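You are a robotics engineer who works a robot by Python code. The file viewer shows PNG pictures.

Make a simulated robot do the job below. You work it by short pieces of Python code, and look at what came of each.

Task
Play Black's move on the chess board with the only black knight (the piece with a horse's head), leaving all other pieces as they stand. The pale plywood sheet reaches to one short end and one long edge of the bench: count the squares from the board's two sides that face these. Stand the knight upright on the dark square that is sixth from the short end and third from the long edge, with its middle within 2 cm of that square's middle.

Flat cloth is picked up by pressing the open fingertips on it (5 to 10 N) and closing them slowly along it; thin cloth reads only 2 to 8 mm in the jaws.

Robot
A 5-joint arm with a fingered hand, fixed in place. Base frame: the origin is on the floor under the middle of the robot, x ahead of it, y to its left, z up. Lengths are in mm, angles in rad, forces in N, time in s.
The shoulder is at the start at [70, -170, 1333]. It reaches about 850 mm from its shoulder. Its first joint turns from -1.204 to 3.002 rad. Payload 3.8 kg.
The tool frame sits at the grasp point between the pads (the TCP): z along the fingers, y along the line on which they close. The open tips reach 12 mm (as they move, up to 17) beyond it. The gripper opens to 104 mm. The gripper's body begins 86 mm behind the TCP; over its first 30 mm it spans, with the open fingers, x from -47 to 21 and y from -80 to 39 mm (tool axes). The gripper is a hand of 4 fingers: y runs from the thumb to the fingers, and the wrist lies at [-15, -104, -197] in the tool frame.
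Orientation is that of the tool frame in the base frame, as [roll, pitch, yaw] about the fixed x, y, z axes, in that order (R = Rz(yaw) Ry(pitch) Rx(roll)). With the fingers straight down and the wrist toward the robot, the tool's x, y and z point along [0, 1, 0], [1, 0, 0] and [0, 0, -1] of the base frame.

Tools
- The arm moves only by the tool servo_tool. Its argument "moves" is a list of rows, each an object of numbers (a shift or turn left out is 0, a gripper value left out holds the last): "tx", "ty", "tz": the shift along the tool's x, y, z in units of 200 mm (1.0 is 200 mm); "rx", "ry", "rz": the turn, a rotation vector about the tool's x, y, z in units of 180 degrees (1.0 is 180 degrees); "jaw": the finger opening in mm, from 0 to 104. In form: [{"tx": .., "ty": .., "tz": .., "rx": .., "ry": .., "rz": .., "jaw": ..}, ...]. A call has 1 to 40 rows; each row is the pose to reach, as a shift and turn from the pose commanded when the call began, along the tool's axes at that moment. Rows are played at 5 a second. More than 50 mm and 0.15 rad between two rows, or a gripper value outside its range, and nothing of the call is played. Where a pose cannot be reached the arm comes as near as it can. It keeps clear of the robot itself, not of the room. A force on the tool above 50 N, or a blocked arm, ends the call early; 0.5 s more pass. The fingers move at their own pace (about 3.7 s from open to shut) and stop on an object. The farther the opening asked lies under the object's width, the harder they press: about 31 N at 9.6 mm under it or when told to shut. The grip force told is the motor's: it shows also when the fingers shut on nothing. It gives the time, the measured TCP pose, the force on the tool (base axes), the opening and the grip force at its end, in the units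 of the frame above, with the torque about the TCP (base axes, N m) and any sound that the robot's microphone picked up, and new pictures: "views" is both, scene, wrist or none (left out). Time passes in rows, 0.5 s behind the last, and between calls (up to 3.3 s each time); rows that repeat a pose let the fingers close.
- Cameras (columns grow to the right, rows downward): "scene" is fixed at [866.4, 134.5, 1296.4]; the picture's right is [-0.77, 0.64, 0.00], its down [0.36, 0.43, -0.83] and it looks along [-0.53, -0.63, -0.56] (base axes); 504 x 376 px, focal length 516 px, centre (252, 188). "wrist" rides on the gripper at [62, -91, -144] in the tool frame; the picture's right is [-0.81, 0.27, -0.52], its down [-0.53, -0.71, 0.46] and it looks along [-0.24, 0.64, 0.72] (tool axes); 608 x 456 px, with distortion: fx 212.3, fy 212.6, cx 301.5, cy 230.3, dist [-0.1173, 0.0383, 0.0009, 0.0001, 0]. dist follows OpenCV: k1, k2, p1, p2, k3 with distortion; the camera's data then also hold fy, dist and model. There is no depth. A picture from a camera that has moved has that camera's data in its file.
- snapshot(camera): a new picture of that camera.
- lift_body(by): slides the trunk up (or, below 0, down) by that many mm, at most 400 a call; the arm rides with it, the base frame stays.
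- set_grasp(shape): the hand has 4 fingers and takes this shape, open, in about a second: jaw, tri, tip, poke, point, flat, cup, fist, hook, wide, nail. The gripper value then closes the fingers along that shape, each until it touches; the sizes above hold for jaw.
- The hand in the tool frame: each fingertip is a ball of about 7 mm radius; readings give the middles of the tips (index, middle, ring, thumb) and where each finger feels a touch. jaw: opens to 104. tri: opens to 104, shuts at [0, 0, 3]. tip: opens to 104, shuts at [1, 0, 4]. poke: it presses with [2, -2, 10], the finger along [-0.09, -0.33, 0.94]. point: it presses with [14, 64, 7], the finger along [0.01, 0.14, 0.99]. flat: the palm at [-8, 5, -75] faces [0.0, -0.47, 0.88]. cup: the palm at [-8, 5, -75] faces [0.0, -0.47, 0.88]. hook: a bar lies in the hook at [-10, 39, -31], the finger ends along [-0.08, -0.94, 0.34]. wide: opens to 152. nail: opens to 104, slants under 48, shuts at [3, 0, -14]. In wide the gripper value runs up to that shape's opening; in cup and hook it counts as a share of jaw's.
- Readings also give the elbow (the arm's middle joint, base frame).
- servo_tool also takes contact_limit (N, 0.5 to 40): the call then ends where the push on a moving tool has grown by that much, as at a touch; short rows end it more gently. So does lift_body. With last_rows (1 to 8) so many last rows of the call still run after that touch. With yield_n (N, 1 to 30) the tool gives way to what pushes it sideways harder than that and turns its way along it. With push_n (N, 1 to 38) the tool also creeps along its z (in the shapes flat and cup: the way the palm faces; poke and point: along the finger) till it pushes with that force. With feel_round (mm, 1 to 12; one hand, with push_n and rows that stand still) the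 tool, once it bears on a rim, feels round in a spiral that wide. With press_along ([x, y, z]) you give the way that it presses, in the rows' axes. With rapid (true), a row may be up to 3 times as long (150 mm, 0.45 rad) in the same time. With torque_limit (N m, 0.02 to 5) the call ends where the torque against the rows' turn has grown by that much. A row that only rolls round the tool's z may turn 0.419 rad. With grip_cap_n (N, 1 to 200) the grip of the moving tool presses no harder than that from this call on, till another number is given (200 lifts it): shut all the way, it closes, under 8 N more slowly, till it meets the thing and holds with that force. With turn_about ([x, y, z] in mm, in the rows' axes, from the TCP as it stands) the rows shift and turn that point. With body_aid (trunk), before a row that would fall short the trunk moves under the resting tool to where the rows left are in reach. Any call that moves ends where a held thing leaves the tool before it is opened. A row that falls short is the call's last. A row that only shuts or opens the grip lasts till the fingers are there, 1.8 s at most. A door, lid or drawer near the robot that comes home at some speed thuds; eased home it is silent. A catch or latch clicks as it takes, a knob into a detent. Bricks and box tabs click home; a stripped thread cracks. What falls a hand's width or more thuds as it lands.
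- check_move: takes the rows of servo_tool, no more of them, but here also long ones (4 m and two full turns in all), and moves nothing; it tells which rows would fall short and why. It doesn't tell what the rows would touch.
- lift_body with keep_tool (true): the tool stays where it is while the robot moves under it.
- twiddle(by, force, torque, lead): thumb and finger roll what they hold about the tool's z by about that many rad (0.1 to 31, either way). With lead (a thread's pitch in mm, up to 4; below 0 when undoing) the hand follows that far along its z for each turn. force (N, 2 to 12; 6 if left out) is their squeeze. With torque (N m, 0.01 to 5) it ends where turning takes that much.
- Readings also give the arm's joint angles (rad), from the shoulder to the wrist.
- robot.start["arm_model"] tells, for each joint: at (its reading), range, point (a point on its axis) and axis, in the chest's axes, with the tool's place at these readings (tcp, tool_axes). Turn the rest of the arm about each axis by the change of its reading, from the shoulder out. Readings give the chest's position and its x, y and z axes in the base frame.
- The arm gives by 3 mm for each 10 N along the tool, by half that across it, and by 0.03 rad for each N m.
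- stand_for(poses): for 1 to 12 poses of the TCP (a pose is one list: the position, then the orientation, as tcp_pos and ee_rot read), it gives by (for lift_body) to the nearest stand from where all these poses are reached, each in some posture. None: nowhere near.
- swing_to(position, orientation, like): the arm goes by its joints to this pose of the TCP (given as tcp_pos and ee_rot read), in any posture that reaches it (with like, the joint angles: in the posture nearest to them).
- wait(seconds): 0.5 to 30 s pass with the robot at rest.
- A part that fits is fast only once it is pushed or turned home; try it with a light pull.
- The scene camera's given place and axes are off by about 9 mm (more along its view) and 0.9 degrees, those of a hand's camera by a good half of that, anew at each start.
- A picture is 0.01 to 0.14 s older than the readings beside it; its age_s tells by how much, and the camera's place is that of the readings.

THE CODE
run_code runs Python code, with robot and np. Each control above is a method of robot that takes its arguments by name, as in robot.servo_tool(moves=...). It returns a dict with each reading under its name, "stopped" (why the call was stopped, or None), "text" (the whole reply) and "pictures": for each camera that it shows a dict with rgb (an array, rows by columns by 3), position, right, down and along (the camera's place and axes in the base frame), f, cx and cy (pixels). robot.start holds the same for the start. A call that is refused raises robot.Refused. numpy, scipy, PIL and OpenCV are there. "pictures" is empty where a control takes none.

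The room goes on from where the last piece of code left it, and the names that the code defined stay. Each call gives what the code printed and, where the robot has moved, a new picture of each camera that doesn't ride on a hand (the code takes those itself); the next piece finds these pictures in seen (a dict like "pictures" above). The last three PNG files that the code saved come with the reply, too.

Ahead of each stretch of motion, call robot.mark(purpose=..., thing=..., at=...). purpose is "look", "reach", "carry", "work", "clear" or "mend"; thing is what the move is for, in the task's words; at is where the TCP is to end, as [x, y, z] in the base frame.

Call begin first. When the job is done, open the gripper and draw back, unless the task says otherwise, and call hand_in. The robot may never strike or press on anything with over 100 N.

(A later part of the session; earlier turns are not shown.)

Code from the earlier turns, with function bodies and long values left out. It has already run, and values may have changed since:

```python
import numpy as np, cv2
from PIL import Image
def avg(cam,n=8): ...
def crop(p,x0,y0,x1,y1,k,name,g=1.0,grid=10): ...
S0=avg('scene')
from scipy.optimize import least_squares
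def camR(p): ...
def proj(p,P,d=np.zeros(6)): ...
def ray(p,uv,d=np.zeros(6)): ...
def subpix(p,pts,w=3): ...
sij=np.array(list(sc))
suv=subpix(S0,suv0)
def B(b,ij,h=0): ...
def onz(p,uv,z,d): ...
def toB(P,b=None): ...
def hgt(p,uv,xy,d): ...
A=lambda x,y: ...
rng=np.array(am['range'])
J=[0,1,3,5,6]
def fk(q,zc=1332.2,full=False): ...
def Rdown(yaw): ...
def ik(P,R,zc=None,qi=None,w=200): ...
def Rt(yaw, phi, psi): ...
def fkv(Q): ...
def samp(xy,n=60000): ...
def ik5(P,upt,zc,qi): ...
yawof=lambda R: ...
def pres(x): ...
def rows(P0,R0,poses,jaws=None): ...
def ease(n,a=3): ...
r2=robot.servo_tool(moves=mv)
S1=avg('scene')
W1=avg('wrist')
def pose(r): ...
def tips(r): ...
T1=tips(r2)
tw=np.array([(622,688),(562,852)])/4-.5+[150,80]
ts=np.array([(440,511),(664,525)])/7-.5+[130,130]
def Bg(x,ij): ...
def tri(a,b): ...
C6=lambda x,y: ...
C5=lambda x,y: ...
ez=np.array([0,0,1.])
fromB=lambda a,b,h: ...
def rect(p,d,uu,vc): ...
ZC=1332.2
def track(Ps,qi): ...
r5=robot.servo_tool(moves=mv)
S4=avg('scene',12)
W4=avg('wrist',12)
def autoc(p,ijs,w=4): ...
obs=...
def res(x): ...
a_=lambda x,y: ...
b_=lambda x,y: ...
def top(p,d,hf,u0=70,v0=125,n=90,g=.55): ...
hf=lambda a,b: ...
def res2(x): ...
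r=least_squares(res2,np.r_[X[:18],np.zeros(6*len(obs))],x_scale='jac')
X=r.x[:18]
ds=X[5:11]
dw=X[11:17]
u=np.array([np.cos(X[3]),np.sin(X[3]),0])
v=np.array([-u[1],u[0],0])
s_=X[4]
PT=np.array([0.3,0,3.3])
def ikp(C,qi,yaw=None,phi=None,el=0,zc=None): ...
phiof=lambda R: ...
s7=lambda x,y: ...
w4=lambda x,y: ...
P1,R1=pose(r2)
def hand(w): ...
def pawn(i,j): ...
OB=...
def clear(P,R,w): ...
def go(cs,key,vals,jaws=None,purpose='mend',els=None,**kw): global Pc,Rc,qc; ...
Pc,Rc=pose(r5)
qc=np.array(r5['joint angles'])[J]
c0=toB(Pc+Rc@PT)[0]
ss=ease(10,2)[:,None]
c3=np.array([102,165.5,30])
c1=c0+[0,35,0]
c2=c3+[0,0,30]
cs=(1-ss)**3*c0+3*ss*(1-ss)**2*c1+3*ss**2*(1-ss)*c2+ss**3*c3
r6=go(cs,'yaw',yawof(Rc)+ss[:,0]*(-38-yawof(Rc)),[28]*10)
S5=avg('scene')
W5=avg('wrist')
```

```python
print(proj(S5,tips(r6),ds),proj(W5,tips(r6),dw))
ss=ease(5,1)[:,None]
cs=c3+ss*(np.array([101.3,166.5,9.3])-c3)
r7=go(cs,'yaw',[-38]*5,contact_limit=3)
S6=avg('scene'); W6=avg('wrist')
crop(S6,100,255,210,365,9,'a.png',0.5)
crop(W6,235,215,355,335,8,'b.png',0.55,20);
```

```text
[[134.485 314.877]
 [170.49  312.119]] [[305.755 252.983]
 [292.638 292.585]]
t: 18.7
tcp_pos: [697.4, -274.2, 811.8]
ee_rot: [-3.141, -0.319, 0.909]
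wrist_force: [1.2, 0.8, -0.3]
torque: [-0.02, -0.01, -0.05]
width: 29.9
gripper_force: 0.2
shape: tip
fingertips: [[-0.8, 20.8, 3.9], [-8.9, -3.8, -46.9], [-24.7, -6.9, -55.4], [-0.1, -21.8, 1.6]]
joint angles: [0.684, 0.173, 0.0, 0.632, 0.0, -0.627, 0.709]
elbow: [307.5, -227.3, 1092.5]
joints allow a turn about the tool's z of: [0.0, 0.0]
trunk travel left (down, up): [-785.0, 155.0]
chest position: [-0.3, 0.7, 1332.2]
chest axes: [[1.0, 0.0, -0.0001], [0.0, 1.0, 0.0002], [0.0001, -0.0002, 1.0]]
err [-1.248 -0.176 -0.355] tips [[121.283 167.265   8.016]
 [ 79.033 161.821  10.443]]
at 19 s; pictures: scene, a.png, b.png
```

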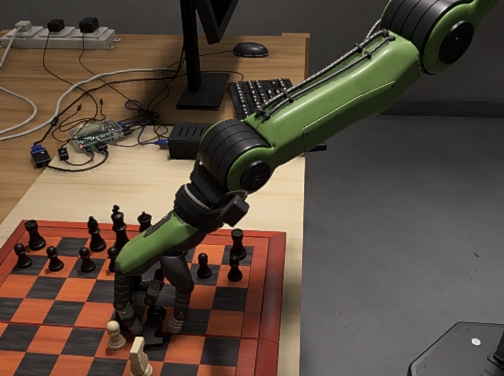

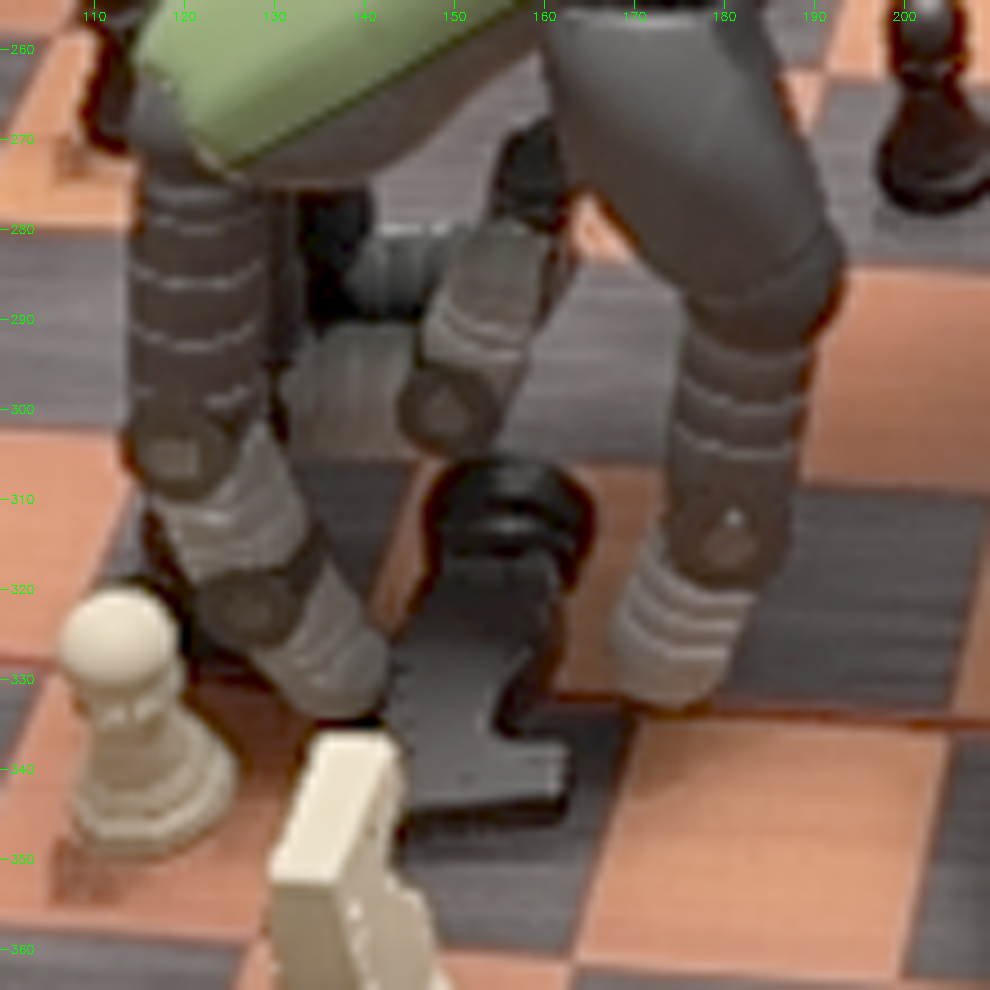

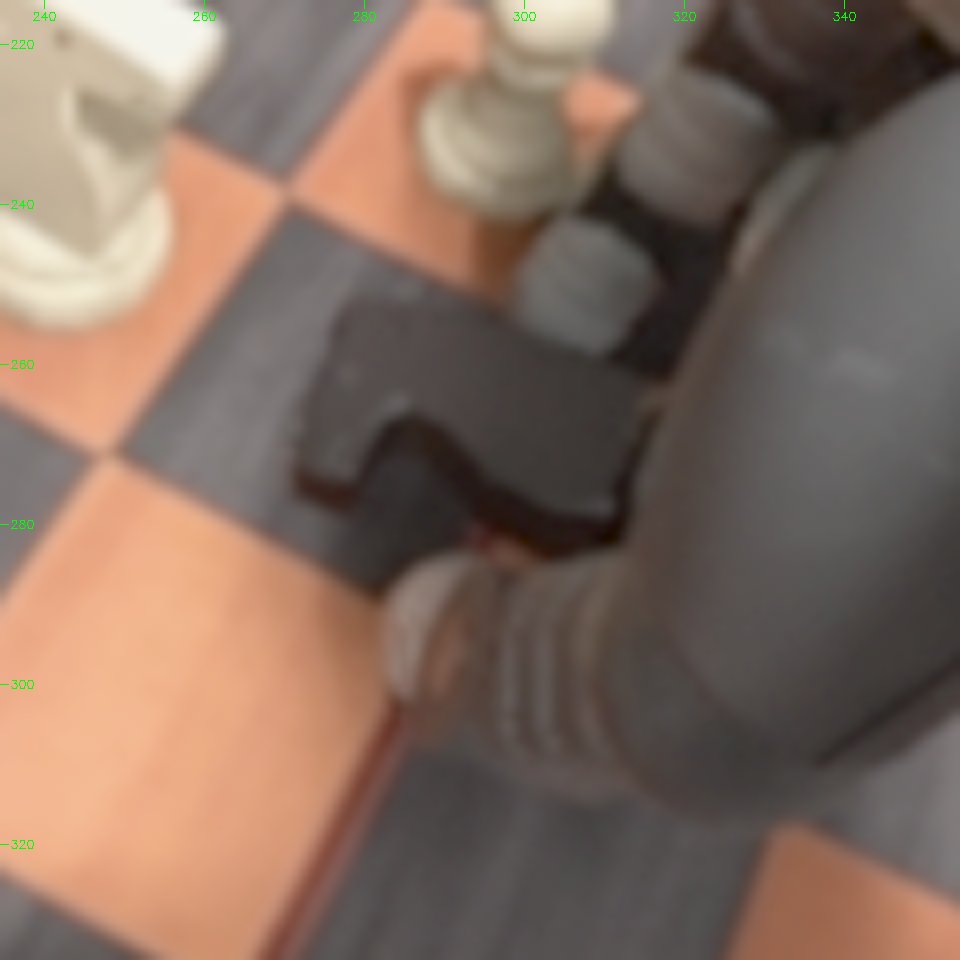

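```python
a0=np.degrees(X[3]); piv=np.array([103.5,145.])
def arcpose(th,lead,ax,lat=15,h=9.8):
    t=np.radians(th); n=np.array([np.cos(t),np.sin(t)]); k=np.array([-n[1],n[0]])
    tip=piv+lat*n+ax*k; y=np.radians(th+lead)
    return np.r_[tip-20.8*np.array([np.cos(y),np.sin(y)]),h],a0+th+lead
q=qc
for th in (0,5,10,20,30,40,50,60,70,80,90):
    c,yw=arcpose(th,np.interp(th,[0,12,50,90],[7,-4,-4,0]),np.interp(th,[0,10],[25.5,26.5]))
    q,e=ikp(fromB(*c),q,yaw=yw); P,R=fk(q); print(th,c.round(1),q,round(phiof(R)),clear(P,R,28),toB(P+R@[62,-91,-144])[0].round())
```

```text
0 [ 97.9 168.    9.8] [ 0.67   0.169  0.659 -0.632  0.72 ] 19 (np.float64(6.2), 12, [144.0, 185.0, 30.0], np.float64(2.9)) [  6. 167. 169.]
5 [ 95.6 169.5   9.8] [ 0.666  0.166  0.668 -0.638  0.714] 19 (np.float64(5.9), 13, [144.0, 185.0, 30.0], np.float64(2.9)) [  4. 169. 169.]
10 [ 93.1 170.9   9.8] [ 0.66   0.163  0.68  -0.644  0.708] 19 (np.float64(6.2), 13, [144.0, 185.0, 30.0], np.float64(2.9)) [  1. 170. 169.]
20 [ 88.5 169.3   9.8] [ 0.691  0.155  0.656 -0.69   0.519] 12 (np.float64(6.9), 15, [144.0, 185.0, 30.0], np.float64(2.9)) [ -7. 174. 166.]
30 [ 84.5 166.3   9.8] [ 0.706  0.146  0.65  -0.721  0.299] 4 (np.float64(12.5), 15, [144.0, 185.0, 30.0], np.float64(3.0)) [-20. 173. 161.]
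40 [ 81.1 162.7   9.8] [ 0.694  0.139  0.682 -0.741  0.089] -3 (np.float64(10.9), 17, [103.0, 215.0, 43.0], np.float64(3.0)) [-33. 165. 154.]
50 [ 78.4 158.6   9.8] [ 0.66   0.131  0.744 -0.749 -0.119] -10 (np.float64(7.5), 17, [103.0, 215.0, 43.0], np.float64(3.0)) [-47. 153. 144.]
60 [ 76.7 153.8   9.8] [ 0.602  0.125  0.832 -0.733 -0.348] -18 (np.float64(12.8), 15, [103.0, 215.0, 43.0], np.float64(3.1)) [-61. 135. 130.]
70 [ 75.9 148.9   9.8] [ 0.523  0.119  0.931 -0.671 -0.583] -28 (np.float64(23.6), 15, [103.0, 215.0, 43.0], np.float64(3.0)) [-73. 111. 110.]
80 [ 76.  144.    9.8] [ 0.423  0.116  1.013 -0.517 -0.836] -41 (np.float64(38.0), 15, [103.0, 215.0, 43.0], np.float64(3.0)) [-82.  82.  80.]
90 [ 77.  139.2   9.8] [ 0.322  0.113  0.978 -0.123 -1.14 ] -62 (np.float64(27.6), 41, [21.0, 62.0, 30.0], np.float64(2.9)) [-82.  48.  25.]
at 19 s; pictures: none, as the robot has not moved
```

```python
ths=55*ease(11,2); ths=np.r_[0,ths]
L_=[arcpose(th,np.interp(th,[0,12,50,90],[7,-4,-4,0]),np.interp(th,[0,10],[25.5,26.5])) for th in ths]
r8=go([c for c,_ in L_],'yaw',[y for _,y in L_],contact_limit=4)
S7=avg('scene'); W7=avg('wrist')
crop(S7,110,255,230,365,8,'a.png',0.5)
crop(W7,235,215,355,335,8,'b.png',0.55,20);
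```

```text
t: 21.7
tcp_pos: [674.3, -263.1, 813.3]
ee_rot: [3.14, 0.245, 1.681]
wrist_force: [0.0, 0.5, 0.7]
torque: [0.0, 0.0, -0.02]
width: 30.0
gripper_force: 0.1
shape: tip
fingertips: [[-0.8, 20.8, 3.9], [-8.9, -3.8, -46.9], [-24.7, -6.9, -55.4], [-0.1, -21.8, 1.6]]
joint angles: [0.632, 0.127, 0.0, 0.792, 0.0, -0.749, -0.232]
elbow: [294.0, -213.6, 1078.8]
joints allow a turn about the tool's z of: [0.0, 0.0]
trunk travel left (down, up): [-785.0, 155.0]
chest position: [-0.1, 0.7, 1332.2]
chest axes: [[1.0, 0.0, -0.0002], [0.0, 1.0, 0.0002], [0.0002, -0.0002, 1.0]]
err [-0.994 -0.295  0.408] tips [[ 90.85  170.829   9.924]
 [ 63.367 138.253  11.92 ]]
at 22 s; pictures: scene, a.png, b.png
```

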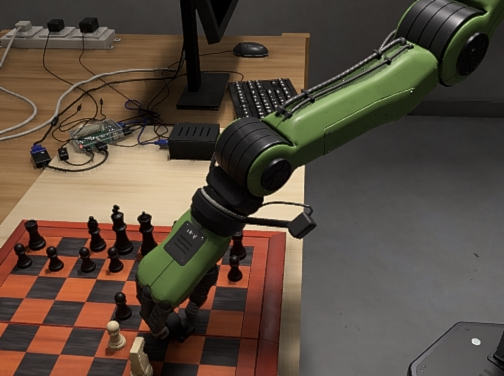

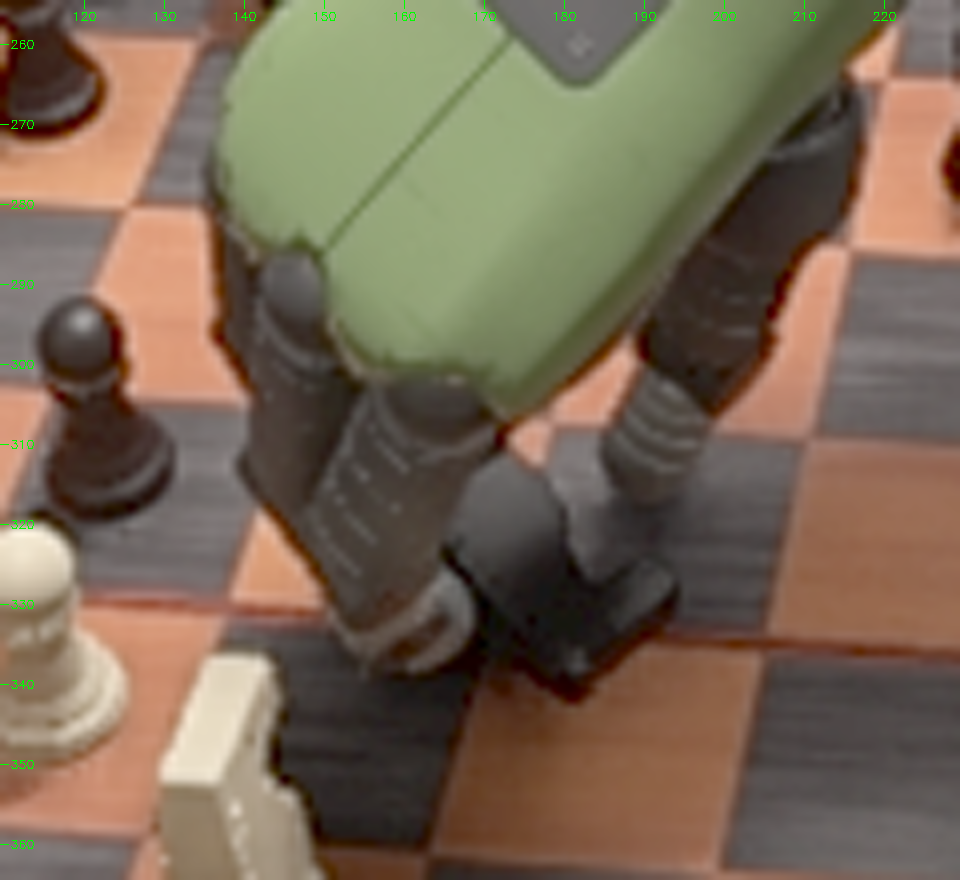

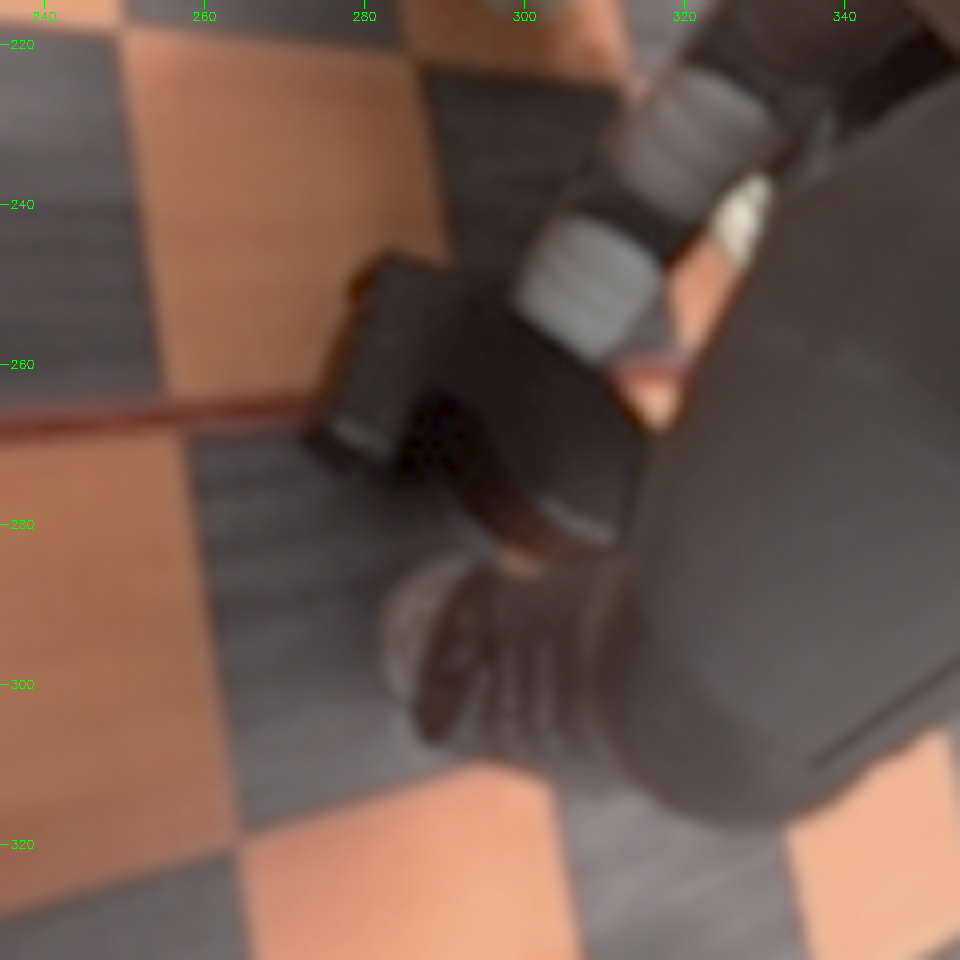

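```python
Image.fromarray(np.hstack([top(S7,ds,10,40,110,g=.45),top(W7,dw,10,40,110,g=.4)])).save('a.png')
Image.fromarray(np.hstack([top(S6,ds,10,60,120,g=.45),top(W6,dw,10,60,120,g=.4)])).save('b.png')
crop(S7,130,120,340,300,5,'c.png',0.5,20);
```

```text
at 22 s; pictures: a.png, b.png, c.png
```

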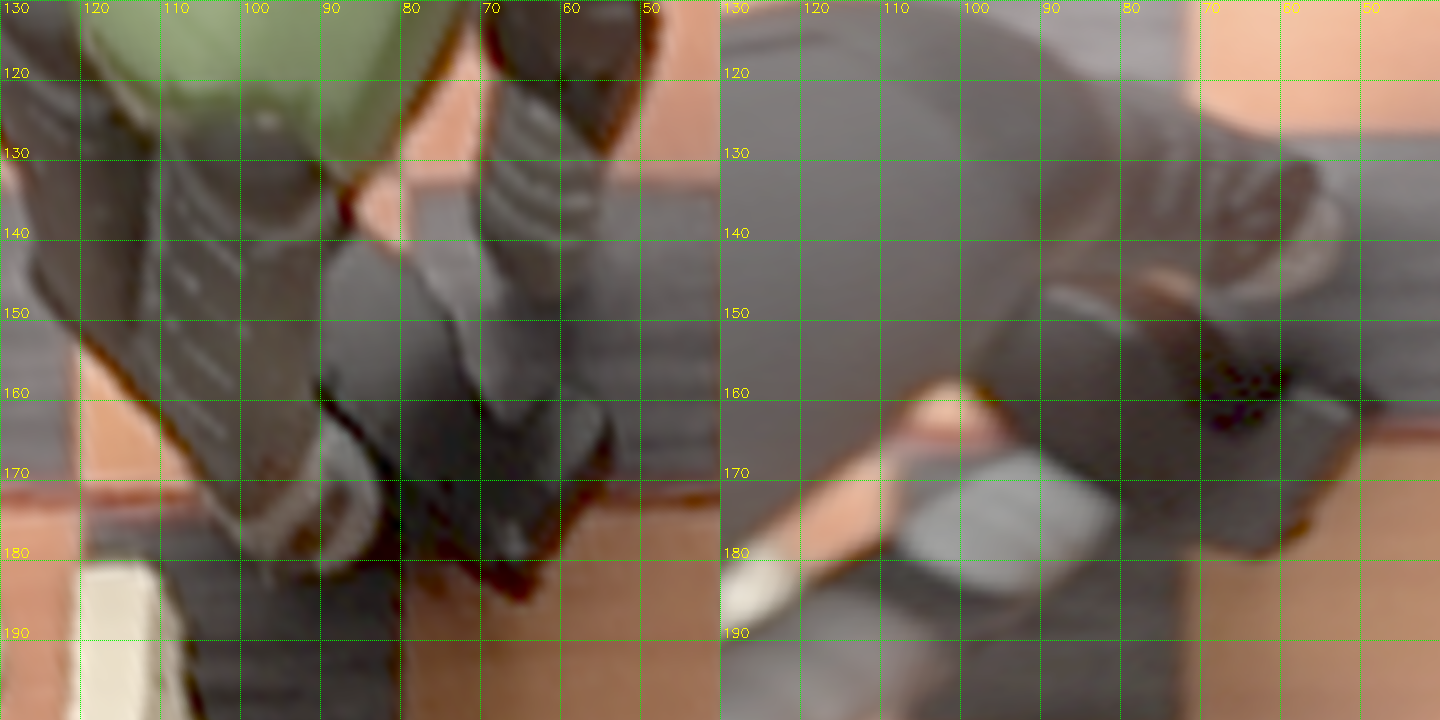

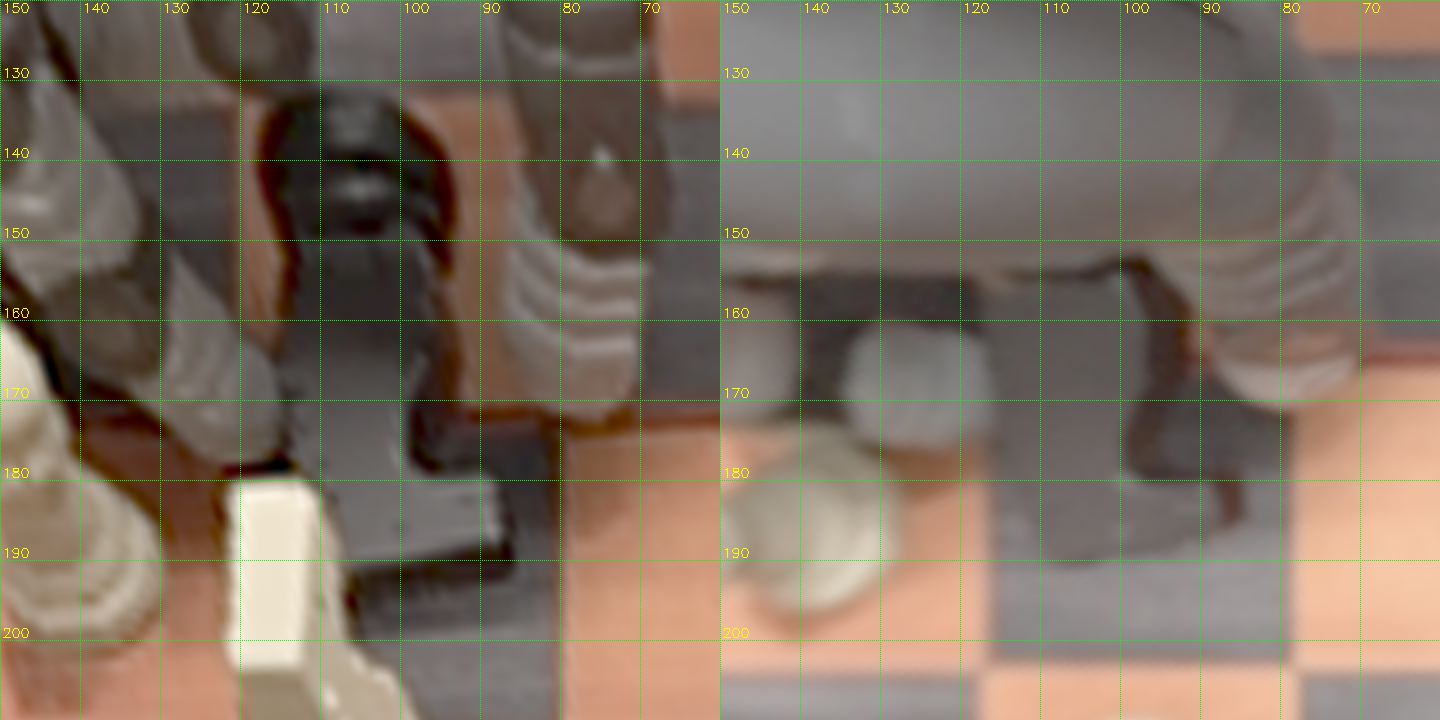

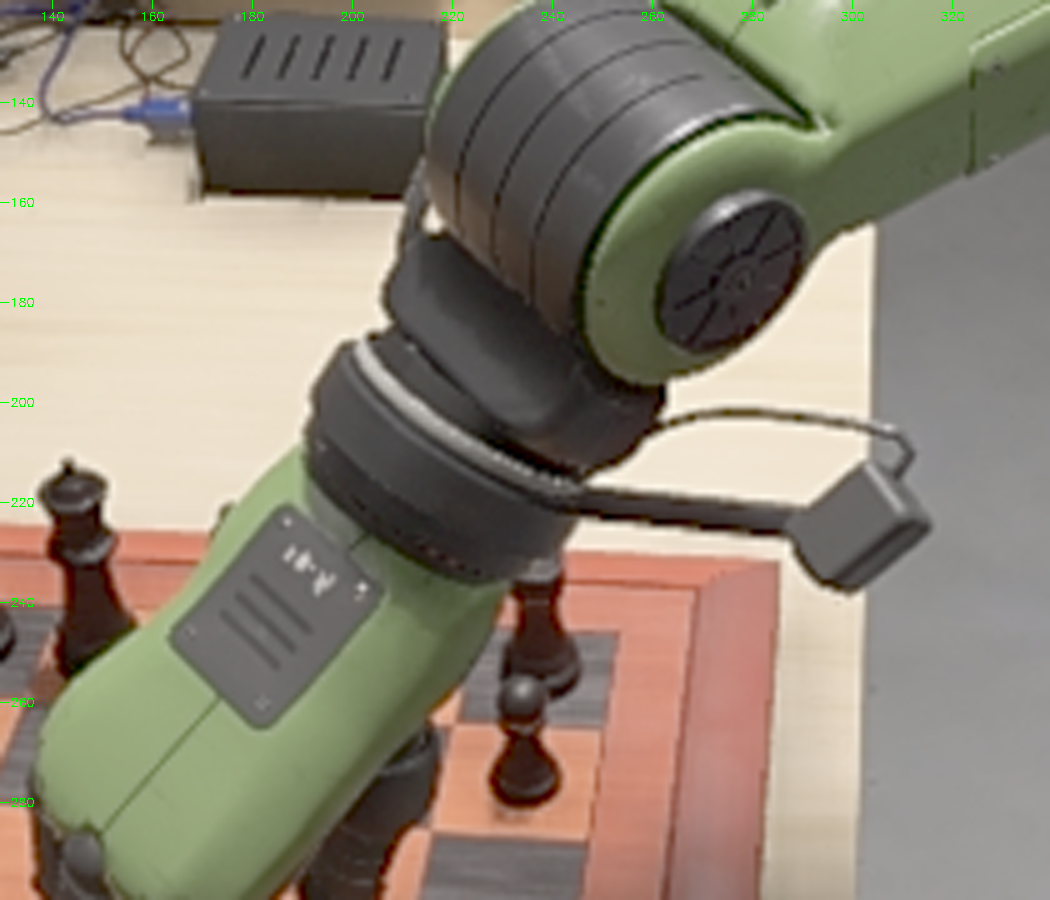

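```python
piv=np.array([95.5,146.5])
plan=[(46,5,23,16.5),(46,6,27,16.5),(49,5,30,15),(55,3,30,15),(61,1,30,15),(67,-1,30,15),(73,-2.5,30,15),(78,-4,30,15),(82.5,-5,30,15),(86,-6,30,15),(88.5,-6.5,30,15),(90,-7,30,15)]
L_=[arcpose(*p,h=9.0) for p in plan]
q=qc
for c,yw in L_:
    q,e=ikp(fromB(*c),q,yaw=yw); P,R=fk(q); print(c.round(1),round(phiof(R)),clear(P,R,28))
    assert clear(P,R,28)[0]>5
r9=go([c for c,_ in L_],'yaw',[y for _,y in L_],contact_limit=4)
S8=avg('scene'); W8=avg('wrist')
Image.fromarray(np.hstack([top(S8,ds,10,25,100,g=.45),top(W8,dw,10,25,100,g=.4)])).save('a.png')
crop(W8,235,215,355,335,8,'b.png',0.5,20);
```

```text
[ 77.3 158.2   9. ] -14 (np.float64(7.4), 17, [103.0, 215.0, 43.0], np.float64(2.3))
[ 74.7 160.7   9. ] -14 (np.float64(7.2), 17, [103.0, 215.0, 43.0], np.float64(2.3))
[ 70.5 160.7   9. ] -15 (np.float64(10.9), 15, [103.0, 215.0, 43.0], np.float64(2.3))
[ 68.5 158.4   9. ] -18 (np.float64(16.1), 15, [103.0, 215.0, 43.0], np.float64(2.3))
[ 66.8 155.8   9. ] -22 (np.float64(21.9), 15, [103.0, 215.0, 43.0], np.float64(2.3))
[ 65.3 153.    9. ] -25 (np.float64(28.1), 15, [103.0, 215.0, 43.0], np.float64(2.2))
[ 64.3 150.    9. ] -30 (np.float64(34.9), 15, [103.0, 215.0, 43.0], np.float64(2.2))
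[ 63.5 147.4   9. ] -34 (np.float64(40.6), 15, [103.0, 215.0, 43.0], np.float64(2.2))
[ 63.2 145.    9. ] -38 (np.float64(40.0), 39, [21.0, 62.0, 30.0], np.float64(2.2))
[ 63.  143.1   9. ] -41 (np.float64(36.5), 39, [21.0, 62.0, 30.0], np.float64(2.2))
[ 63.  141.7   9. ] -45 (np.float64(33.7), 39, [21.0, 62.0, 30.0], np.float64(2.2))
[ 63.  140.9   9. ] -46 (np.float64(32.1), 39, [21.0, 62.0, 30.0], np.float64(2.1))
t: 24.8
tcp_pos: [652.5, -263.1, 811.7]
ee_rot: [-3.138, 0.804, 2.235]
wrist_force: [-0.5, -0.6, 0.0]
torque: [0.03, -0.02, -0.02]
width: 29.9
gripper_force: 0.0
shape: tip
fingertips: [[-0.8, 20.8, 3.9], [-8.9, -3.8, -46.9], [-24.7, -6.9, -55.4], [-0.1, -21.8, 1.6]]
joint angles: [0.347, 0.106, 0.0, 1.093, 0.0, -0.464, -0.927]
elbow: [213.2, -205.8, 1022.9]
joints allow a turn about the tool's z of: [0.0, 0.0]
trunk travel left (down, up): [-785.0, 155.0]
chest position: [-0.3, 0.7, 1332.2]
chest axes: [[1.0, 0.0, 0.0], [0.0, 1.0, 0.0001], [0.0, -0.0001, 1.0]]
err [-0.42  -0.946  0.378] tips [[ 67.029 160.393   9.7  ]
 [ 59.771 118.364  10.898]]
at 25 s; pictures: scene, a.png, b.png
```

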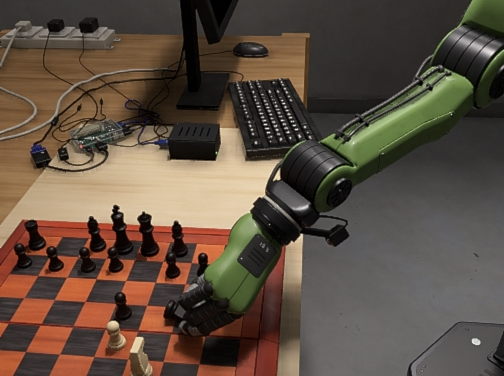

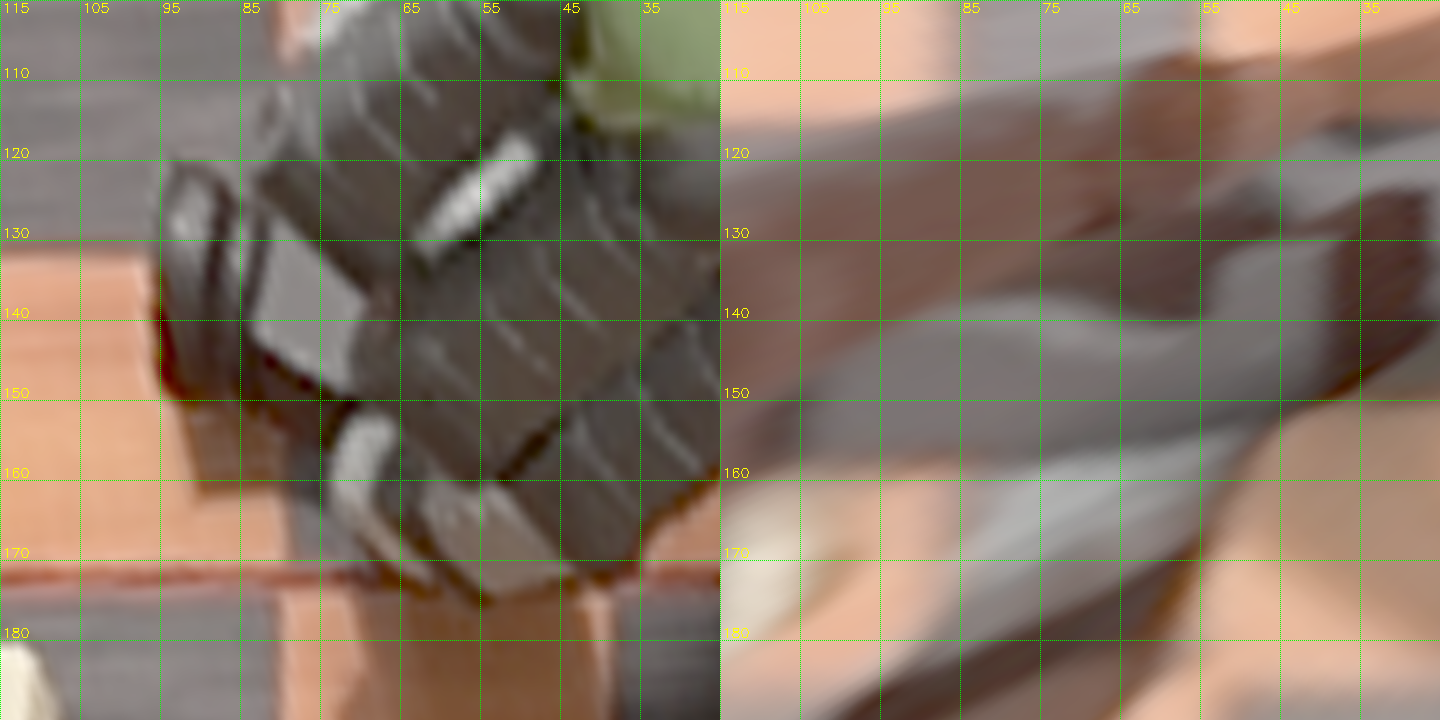

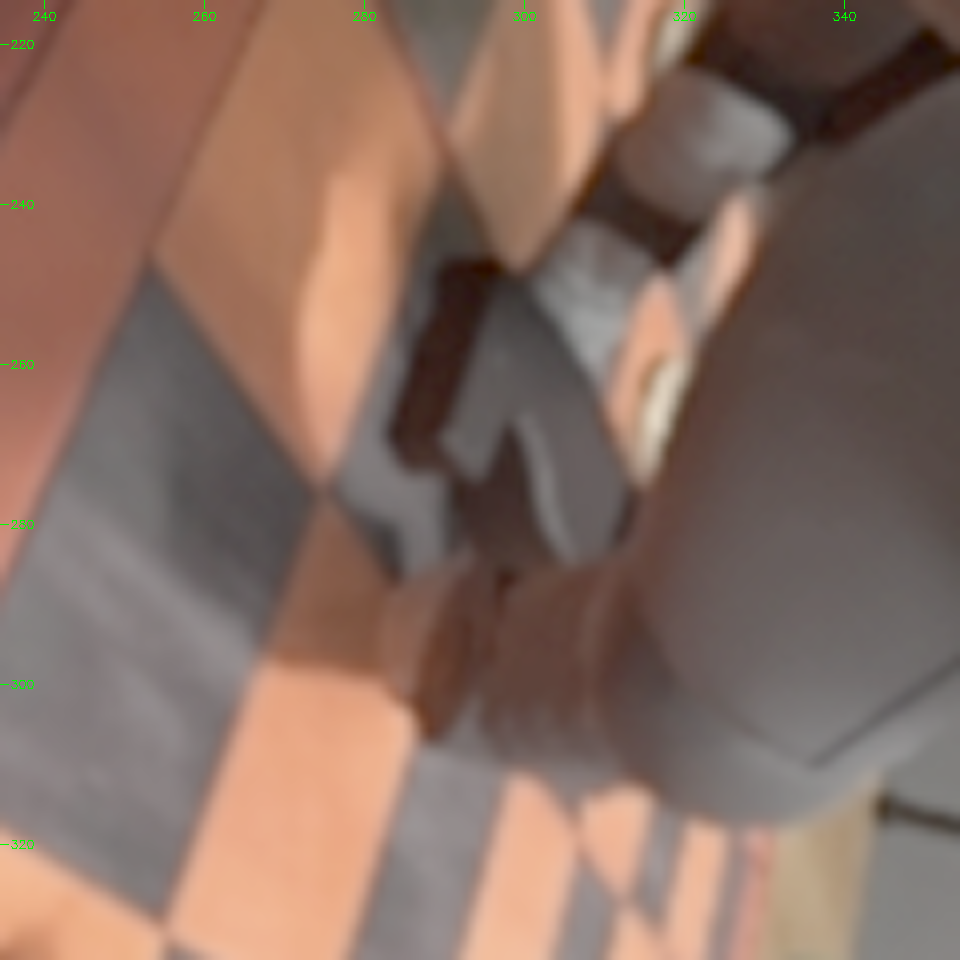

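```python
prof=np.array([(-8,11.5),(-9.3,22),(-9,31),(-6,48.5),(15,45),(15,39),(5,38),(3.8,34.5),(5,30),(8.5,21),(8,11.5)])
ht=lambda l:6.2-(l-11.5)*2.4/35.5
def kframe(x): # base centre u,v, heading deg, slope deg
    t=np.radians(x[2]); sl=np.radians(x[3]); n=np.cos(t)*u+np.sin(t)*v; k=-np.sin(t)*u+np.cos(t)*v
    a=k*np.cos(sl)-ez*np.sin(sl); up=k*np.sin(sl)+ez*np.cos(sl)
    return fromB(x[0],x[1],11.8),np.c_[-n,up,a]
def kdraw(p,d,O,K,x0,y0,n,k,g=.5):
    im=crop(p,x0,y0,x0+n,y0+n,k,'t.jpg',g,20)
    an=np.linspace(0,2*np.pi,30)
    cur=[np.c_[prof[:,0],sg*ht(prof[:,1]),prof[:,1]] for sg in (1,-1)]+[np.c_[r_*np.cos(an),r_*np.sin(an),l+0*an] for r_,l in ((11.3,0),(11.3,4))]
    for c,col in zip(cur,[(0,255,0),(0,160,255),(255,255,0),(255,255,0)]):
        m=(proj(p,c@K.T+O,d)-[x0,y0]+.5)*k; cv2.polylines(im,[m.round().astype(np.int32)],False,col,1)
    return im
O,K=kframe([103.7,143,2,9.5])
Image.fromarray(np.hstack([kdraw(S4,ds,O,K,125,295,60,9),kdraw(W4,dw,O,K,200,232,60,9),kdraw(W6,dw,O,K,265,240,60,9)])).save('a.png')
kp=lambda i,sg:np.array([prof[i,0],sg*ht(prof[i,1]),prof[i,1]])
w8=lambda x,y:(x/8-.5+235,y/8-.5+215)
def fr(x):
    O,K=kframe(np.r_[x,9.5])
    a=proj(W8,np.array([kp(3,1),kp(3,-1),kp(4,1),kp(4,-1),kp(5,1),kp(7,1)])@K.T+O,dw)-[w8(500,265),w8(445,258),w8(442,440),w8(390,438),w8(472,480),w8(515,415)]
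    b=proj(S8,kp(0,1)@K.T+O,ds)-proj(S8,fromB(84,142,10),ds)
    return np.r_[a.ravel(),2*b.ravel()]
r=least_squares(fr,[97,146,90]); print(r.x,r.fun); O,K=kframe(np.r_[r.x,9.5]); xk=r.x
Image.fromarray(np.hstack([kdraw(S8,ds,O,K,155,280,60,12),kdraw(W8,dw,O,K,270,240,60,12)])).save('b.png')
```

```text
[ 91.859 137.012  76.446] [ 0.38   0.118 -0.356  1.154  1.026 -0.424 -1.024 -0.423  0.195 -0.44   1.083  1.093  0.561  0.601]
at 25 s; pictures: a.png, b.png
```

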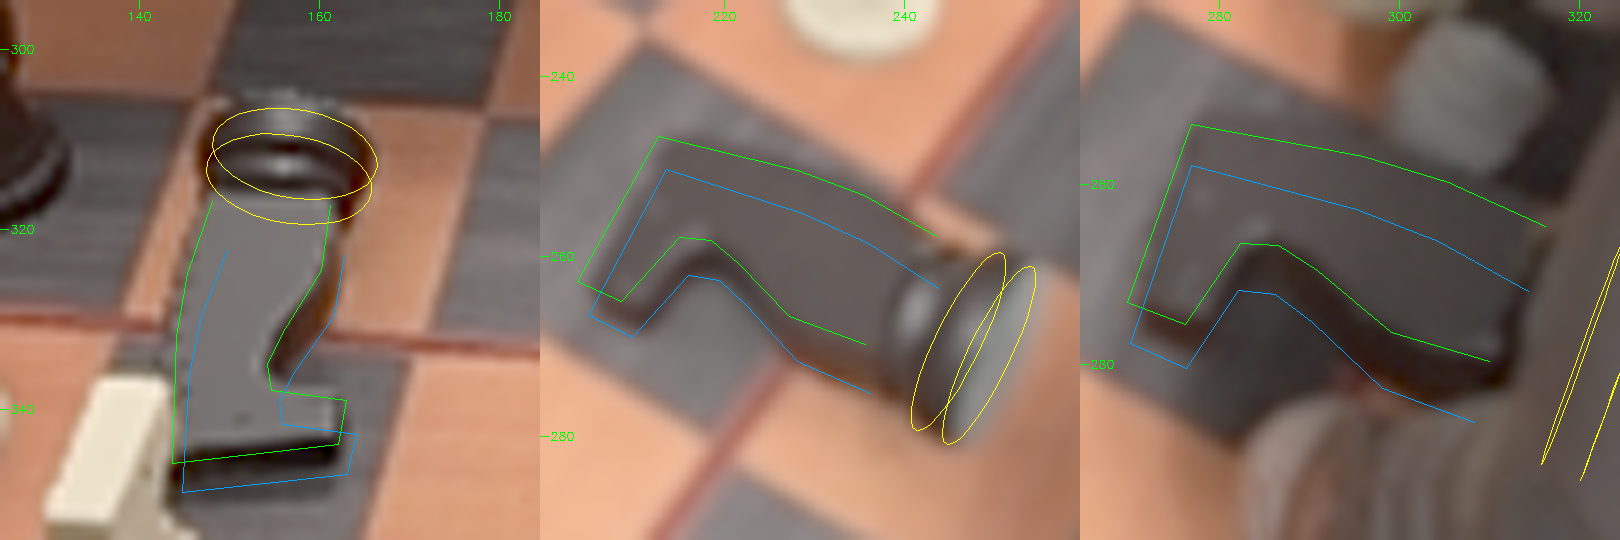

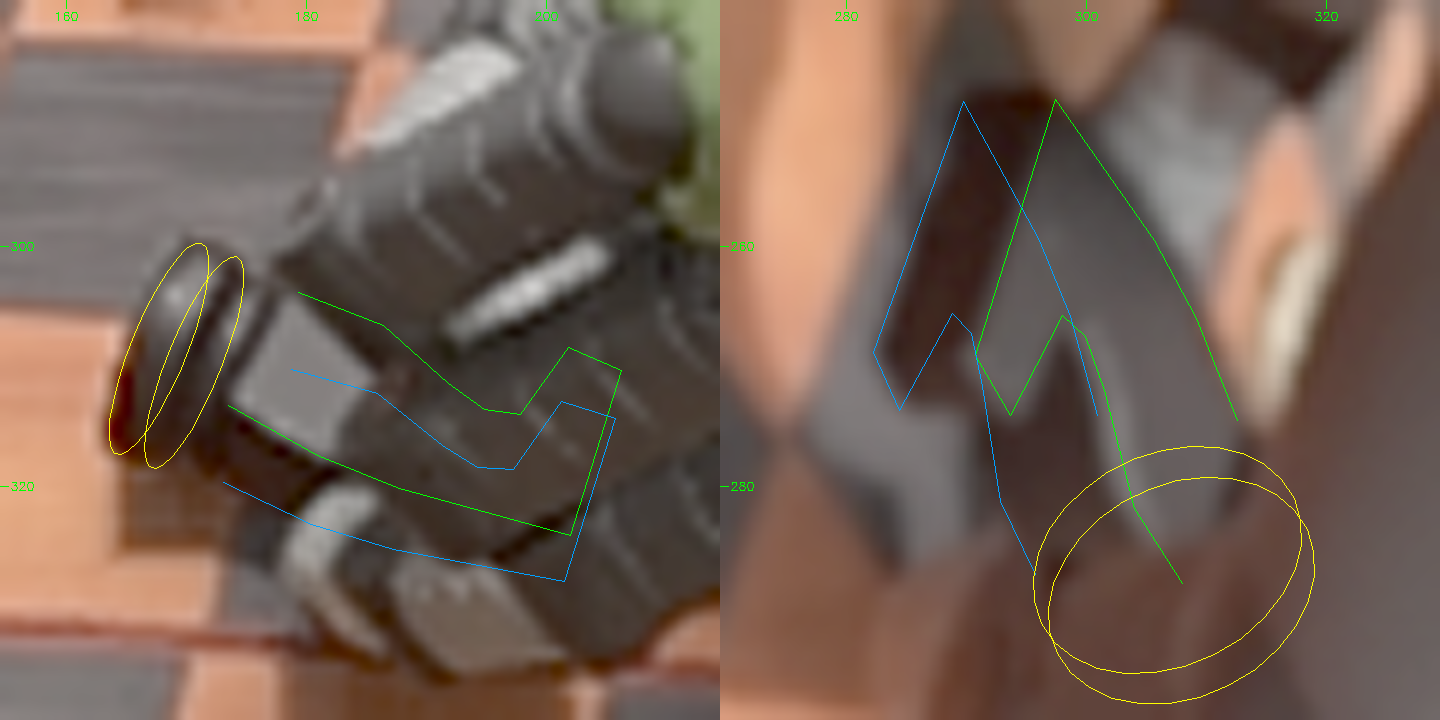

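```python
piv=np.array([89.,138.6])
plan=[(76.5,6.5,30,18),(76.5,6.5,34,17),(80,4,34,16),(84,1.5,34,16),(88,-1.3,34,16),(90,-2.7,34,16)]
L_=[arcpose(*p,h=8.6) for p in plan]
q=qc
for c,yw in L_:
    q,e=ikp(fromB(*c),q,yaw=yw); P,R=fk(q); print(c.round(1),round(phiof(R)),clear(P,R,28),toB(P+R@[62,-91,-144])[0].round())
    assert clear(P,R,28)[0]>10
r10=go([c for c,_ in L_],'yaw',[y for _,y in L_],contact_limit=4)
S9=avg('scene'); W9=avg('wrist')
O,K=kframe([92,137.5,89,9.5])
Image.fromarray(np.hstack([kdraw(S9,ds,O,K,155,280,60,12),kdraw(W9,dw,O,K,270,240,60,12)])).save('a.png')
crop(W9,235,215,355,335,8,'b.png',0.5,20); crop(W9,0,0,608,456,2,'c.png',0.6,0);
```

```text
[ 61.5 142.5   8.6] -46 (np.float64(33.5), 39, [21.0, 62.0, 30.0], np.float64(1.7)) [-97.  70.  67.]
[ 57.4 142.4   8.6] -45 (np.float64(33.4), 39, [21.0, 62.0, 30.0], np.float64(1.8)) [-101.   70.   68.]
[ 56.1 139.6   8.6] -47 (np.float64(29.9), 39, [21.0, 62.0, 30.0], np.float64(1.7)) [-103.   65.   63.]
[ 55.2 137.3   8.6] -50 (np.float64(26.7), 39, [21.0, 62.0, 30.0], np.float64(1.7)) [-104.   59.   56.]
[ 54.4 135.    8.6] -52 (np.float64(23.6), 39, [21.0, 62.0, 30.0], np.float64(1.7)) [-105.   53.   50.]
[ 54.  133.8   8.6] -53 (np.float64(22.1), 39, [21.0, 62.0, 30.0], np.float64(1.7)) [-105.   50.   47.]
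t: 26.6
tcp_pos: [640.8, -261.0, 811.5]
ee_rot: [-3.141, 0.933, 2.308]
wrist_force: [-1.1, -0.7, 0.7]
torque: [0.0, -0.01, 0.02]
width: 29.9
gripper_force: 0.1
shape: tip
fingertips: [[-0.8, 20.8, 3.9], [-8.9, -3.8, -46.9], [-24.7, -6.9, -55.4], [-0.1, -21.8, 1.6]]
joint angles: [0.269, 0.105, 0.0, 1.14, 0.0, -0.337, -1.037]
elbow: [186.1, -208.1, 1015.8]
joints allow a turn about the tool's z of: [0.0, 0.0]
trunk travel left (down, up): [-785.0, 155.0]
chest position: [-0.3, 0.7, 1332.2]
chest axes: [[1.0, 0.0, -0.0001], [0.0, 1.0, 0.0001], [0.0001, -0.0001, 1.0]]
err [-0.5   -0.352  0.876] tips [[ 56.003 153.95    9.995]
 [ 51.797 111.498  10.817]]
at 27 s; pictures: scene, a.png, b.png, c.png
```

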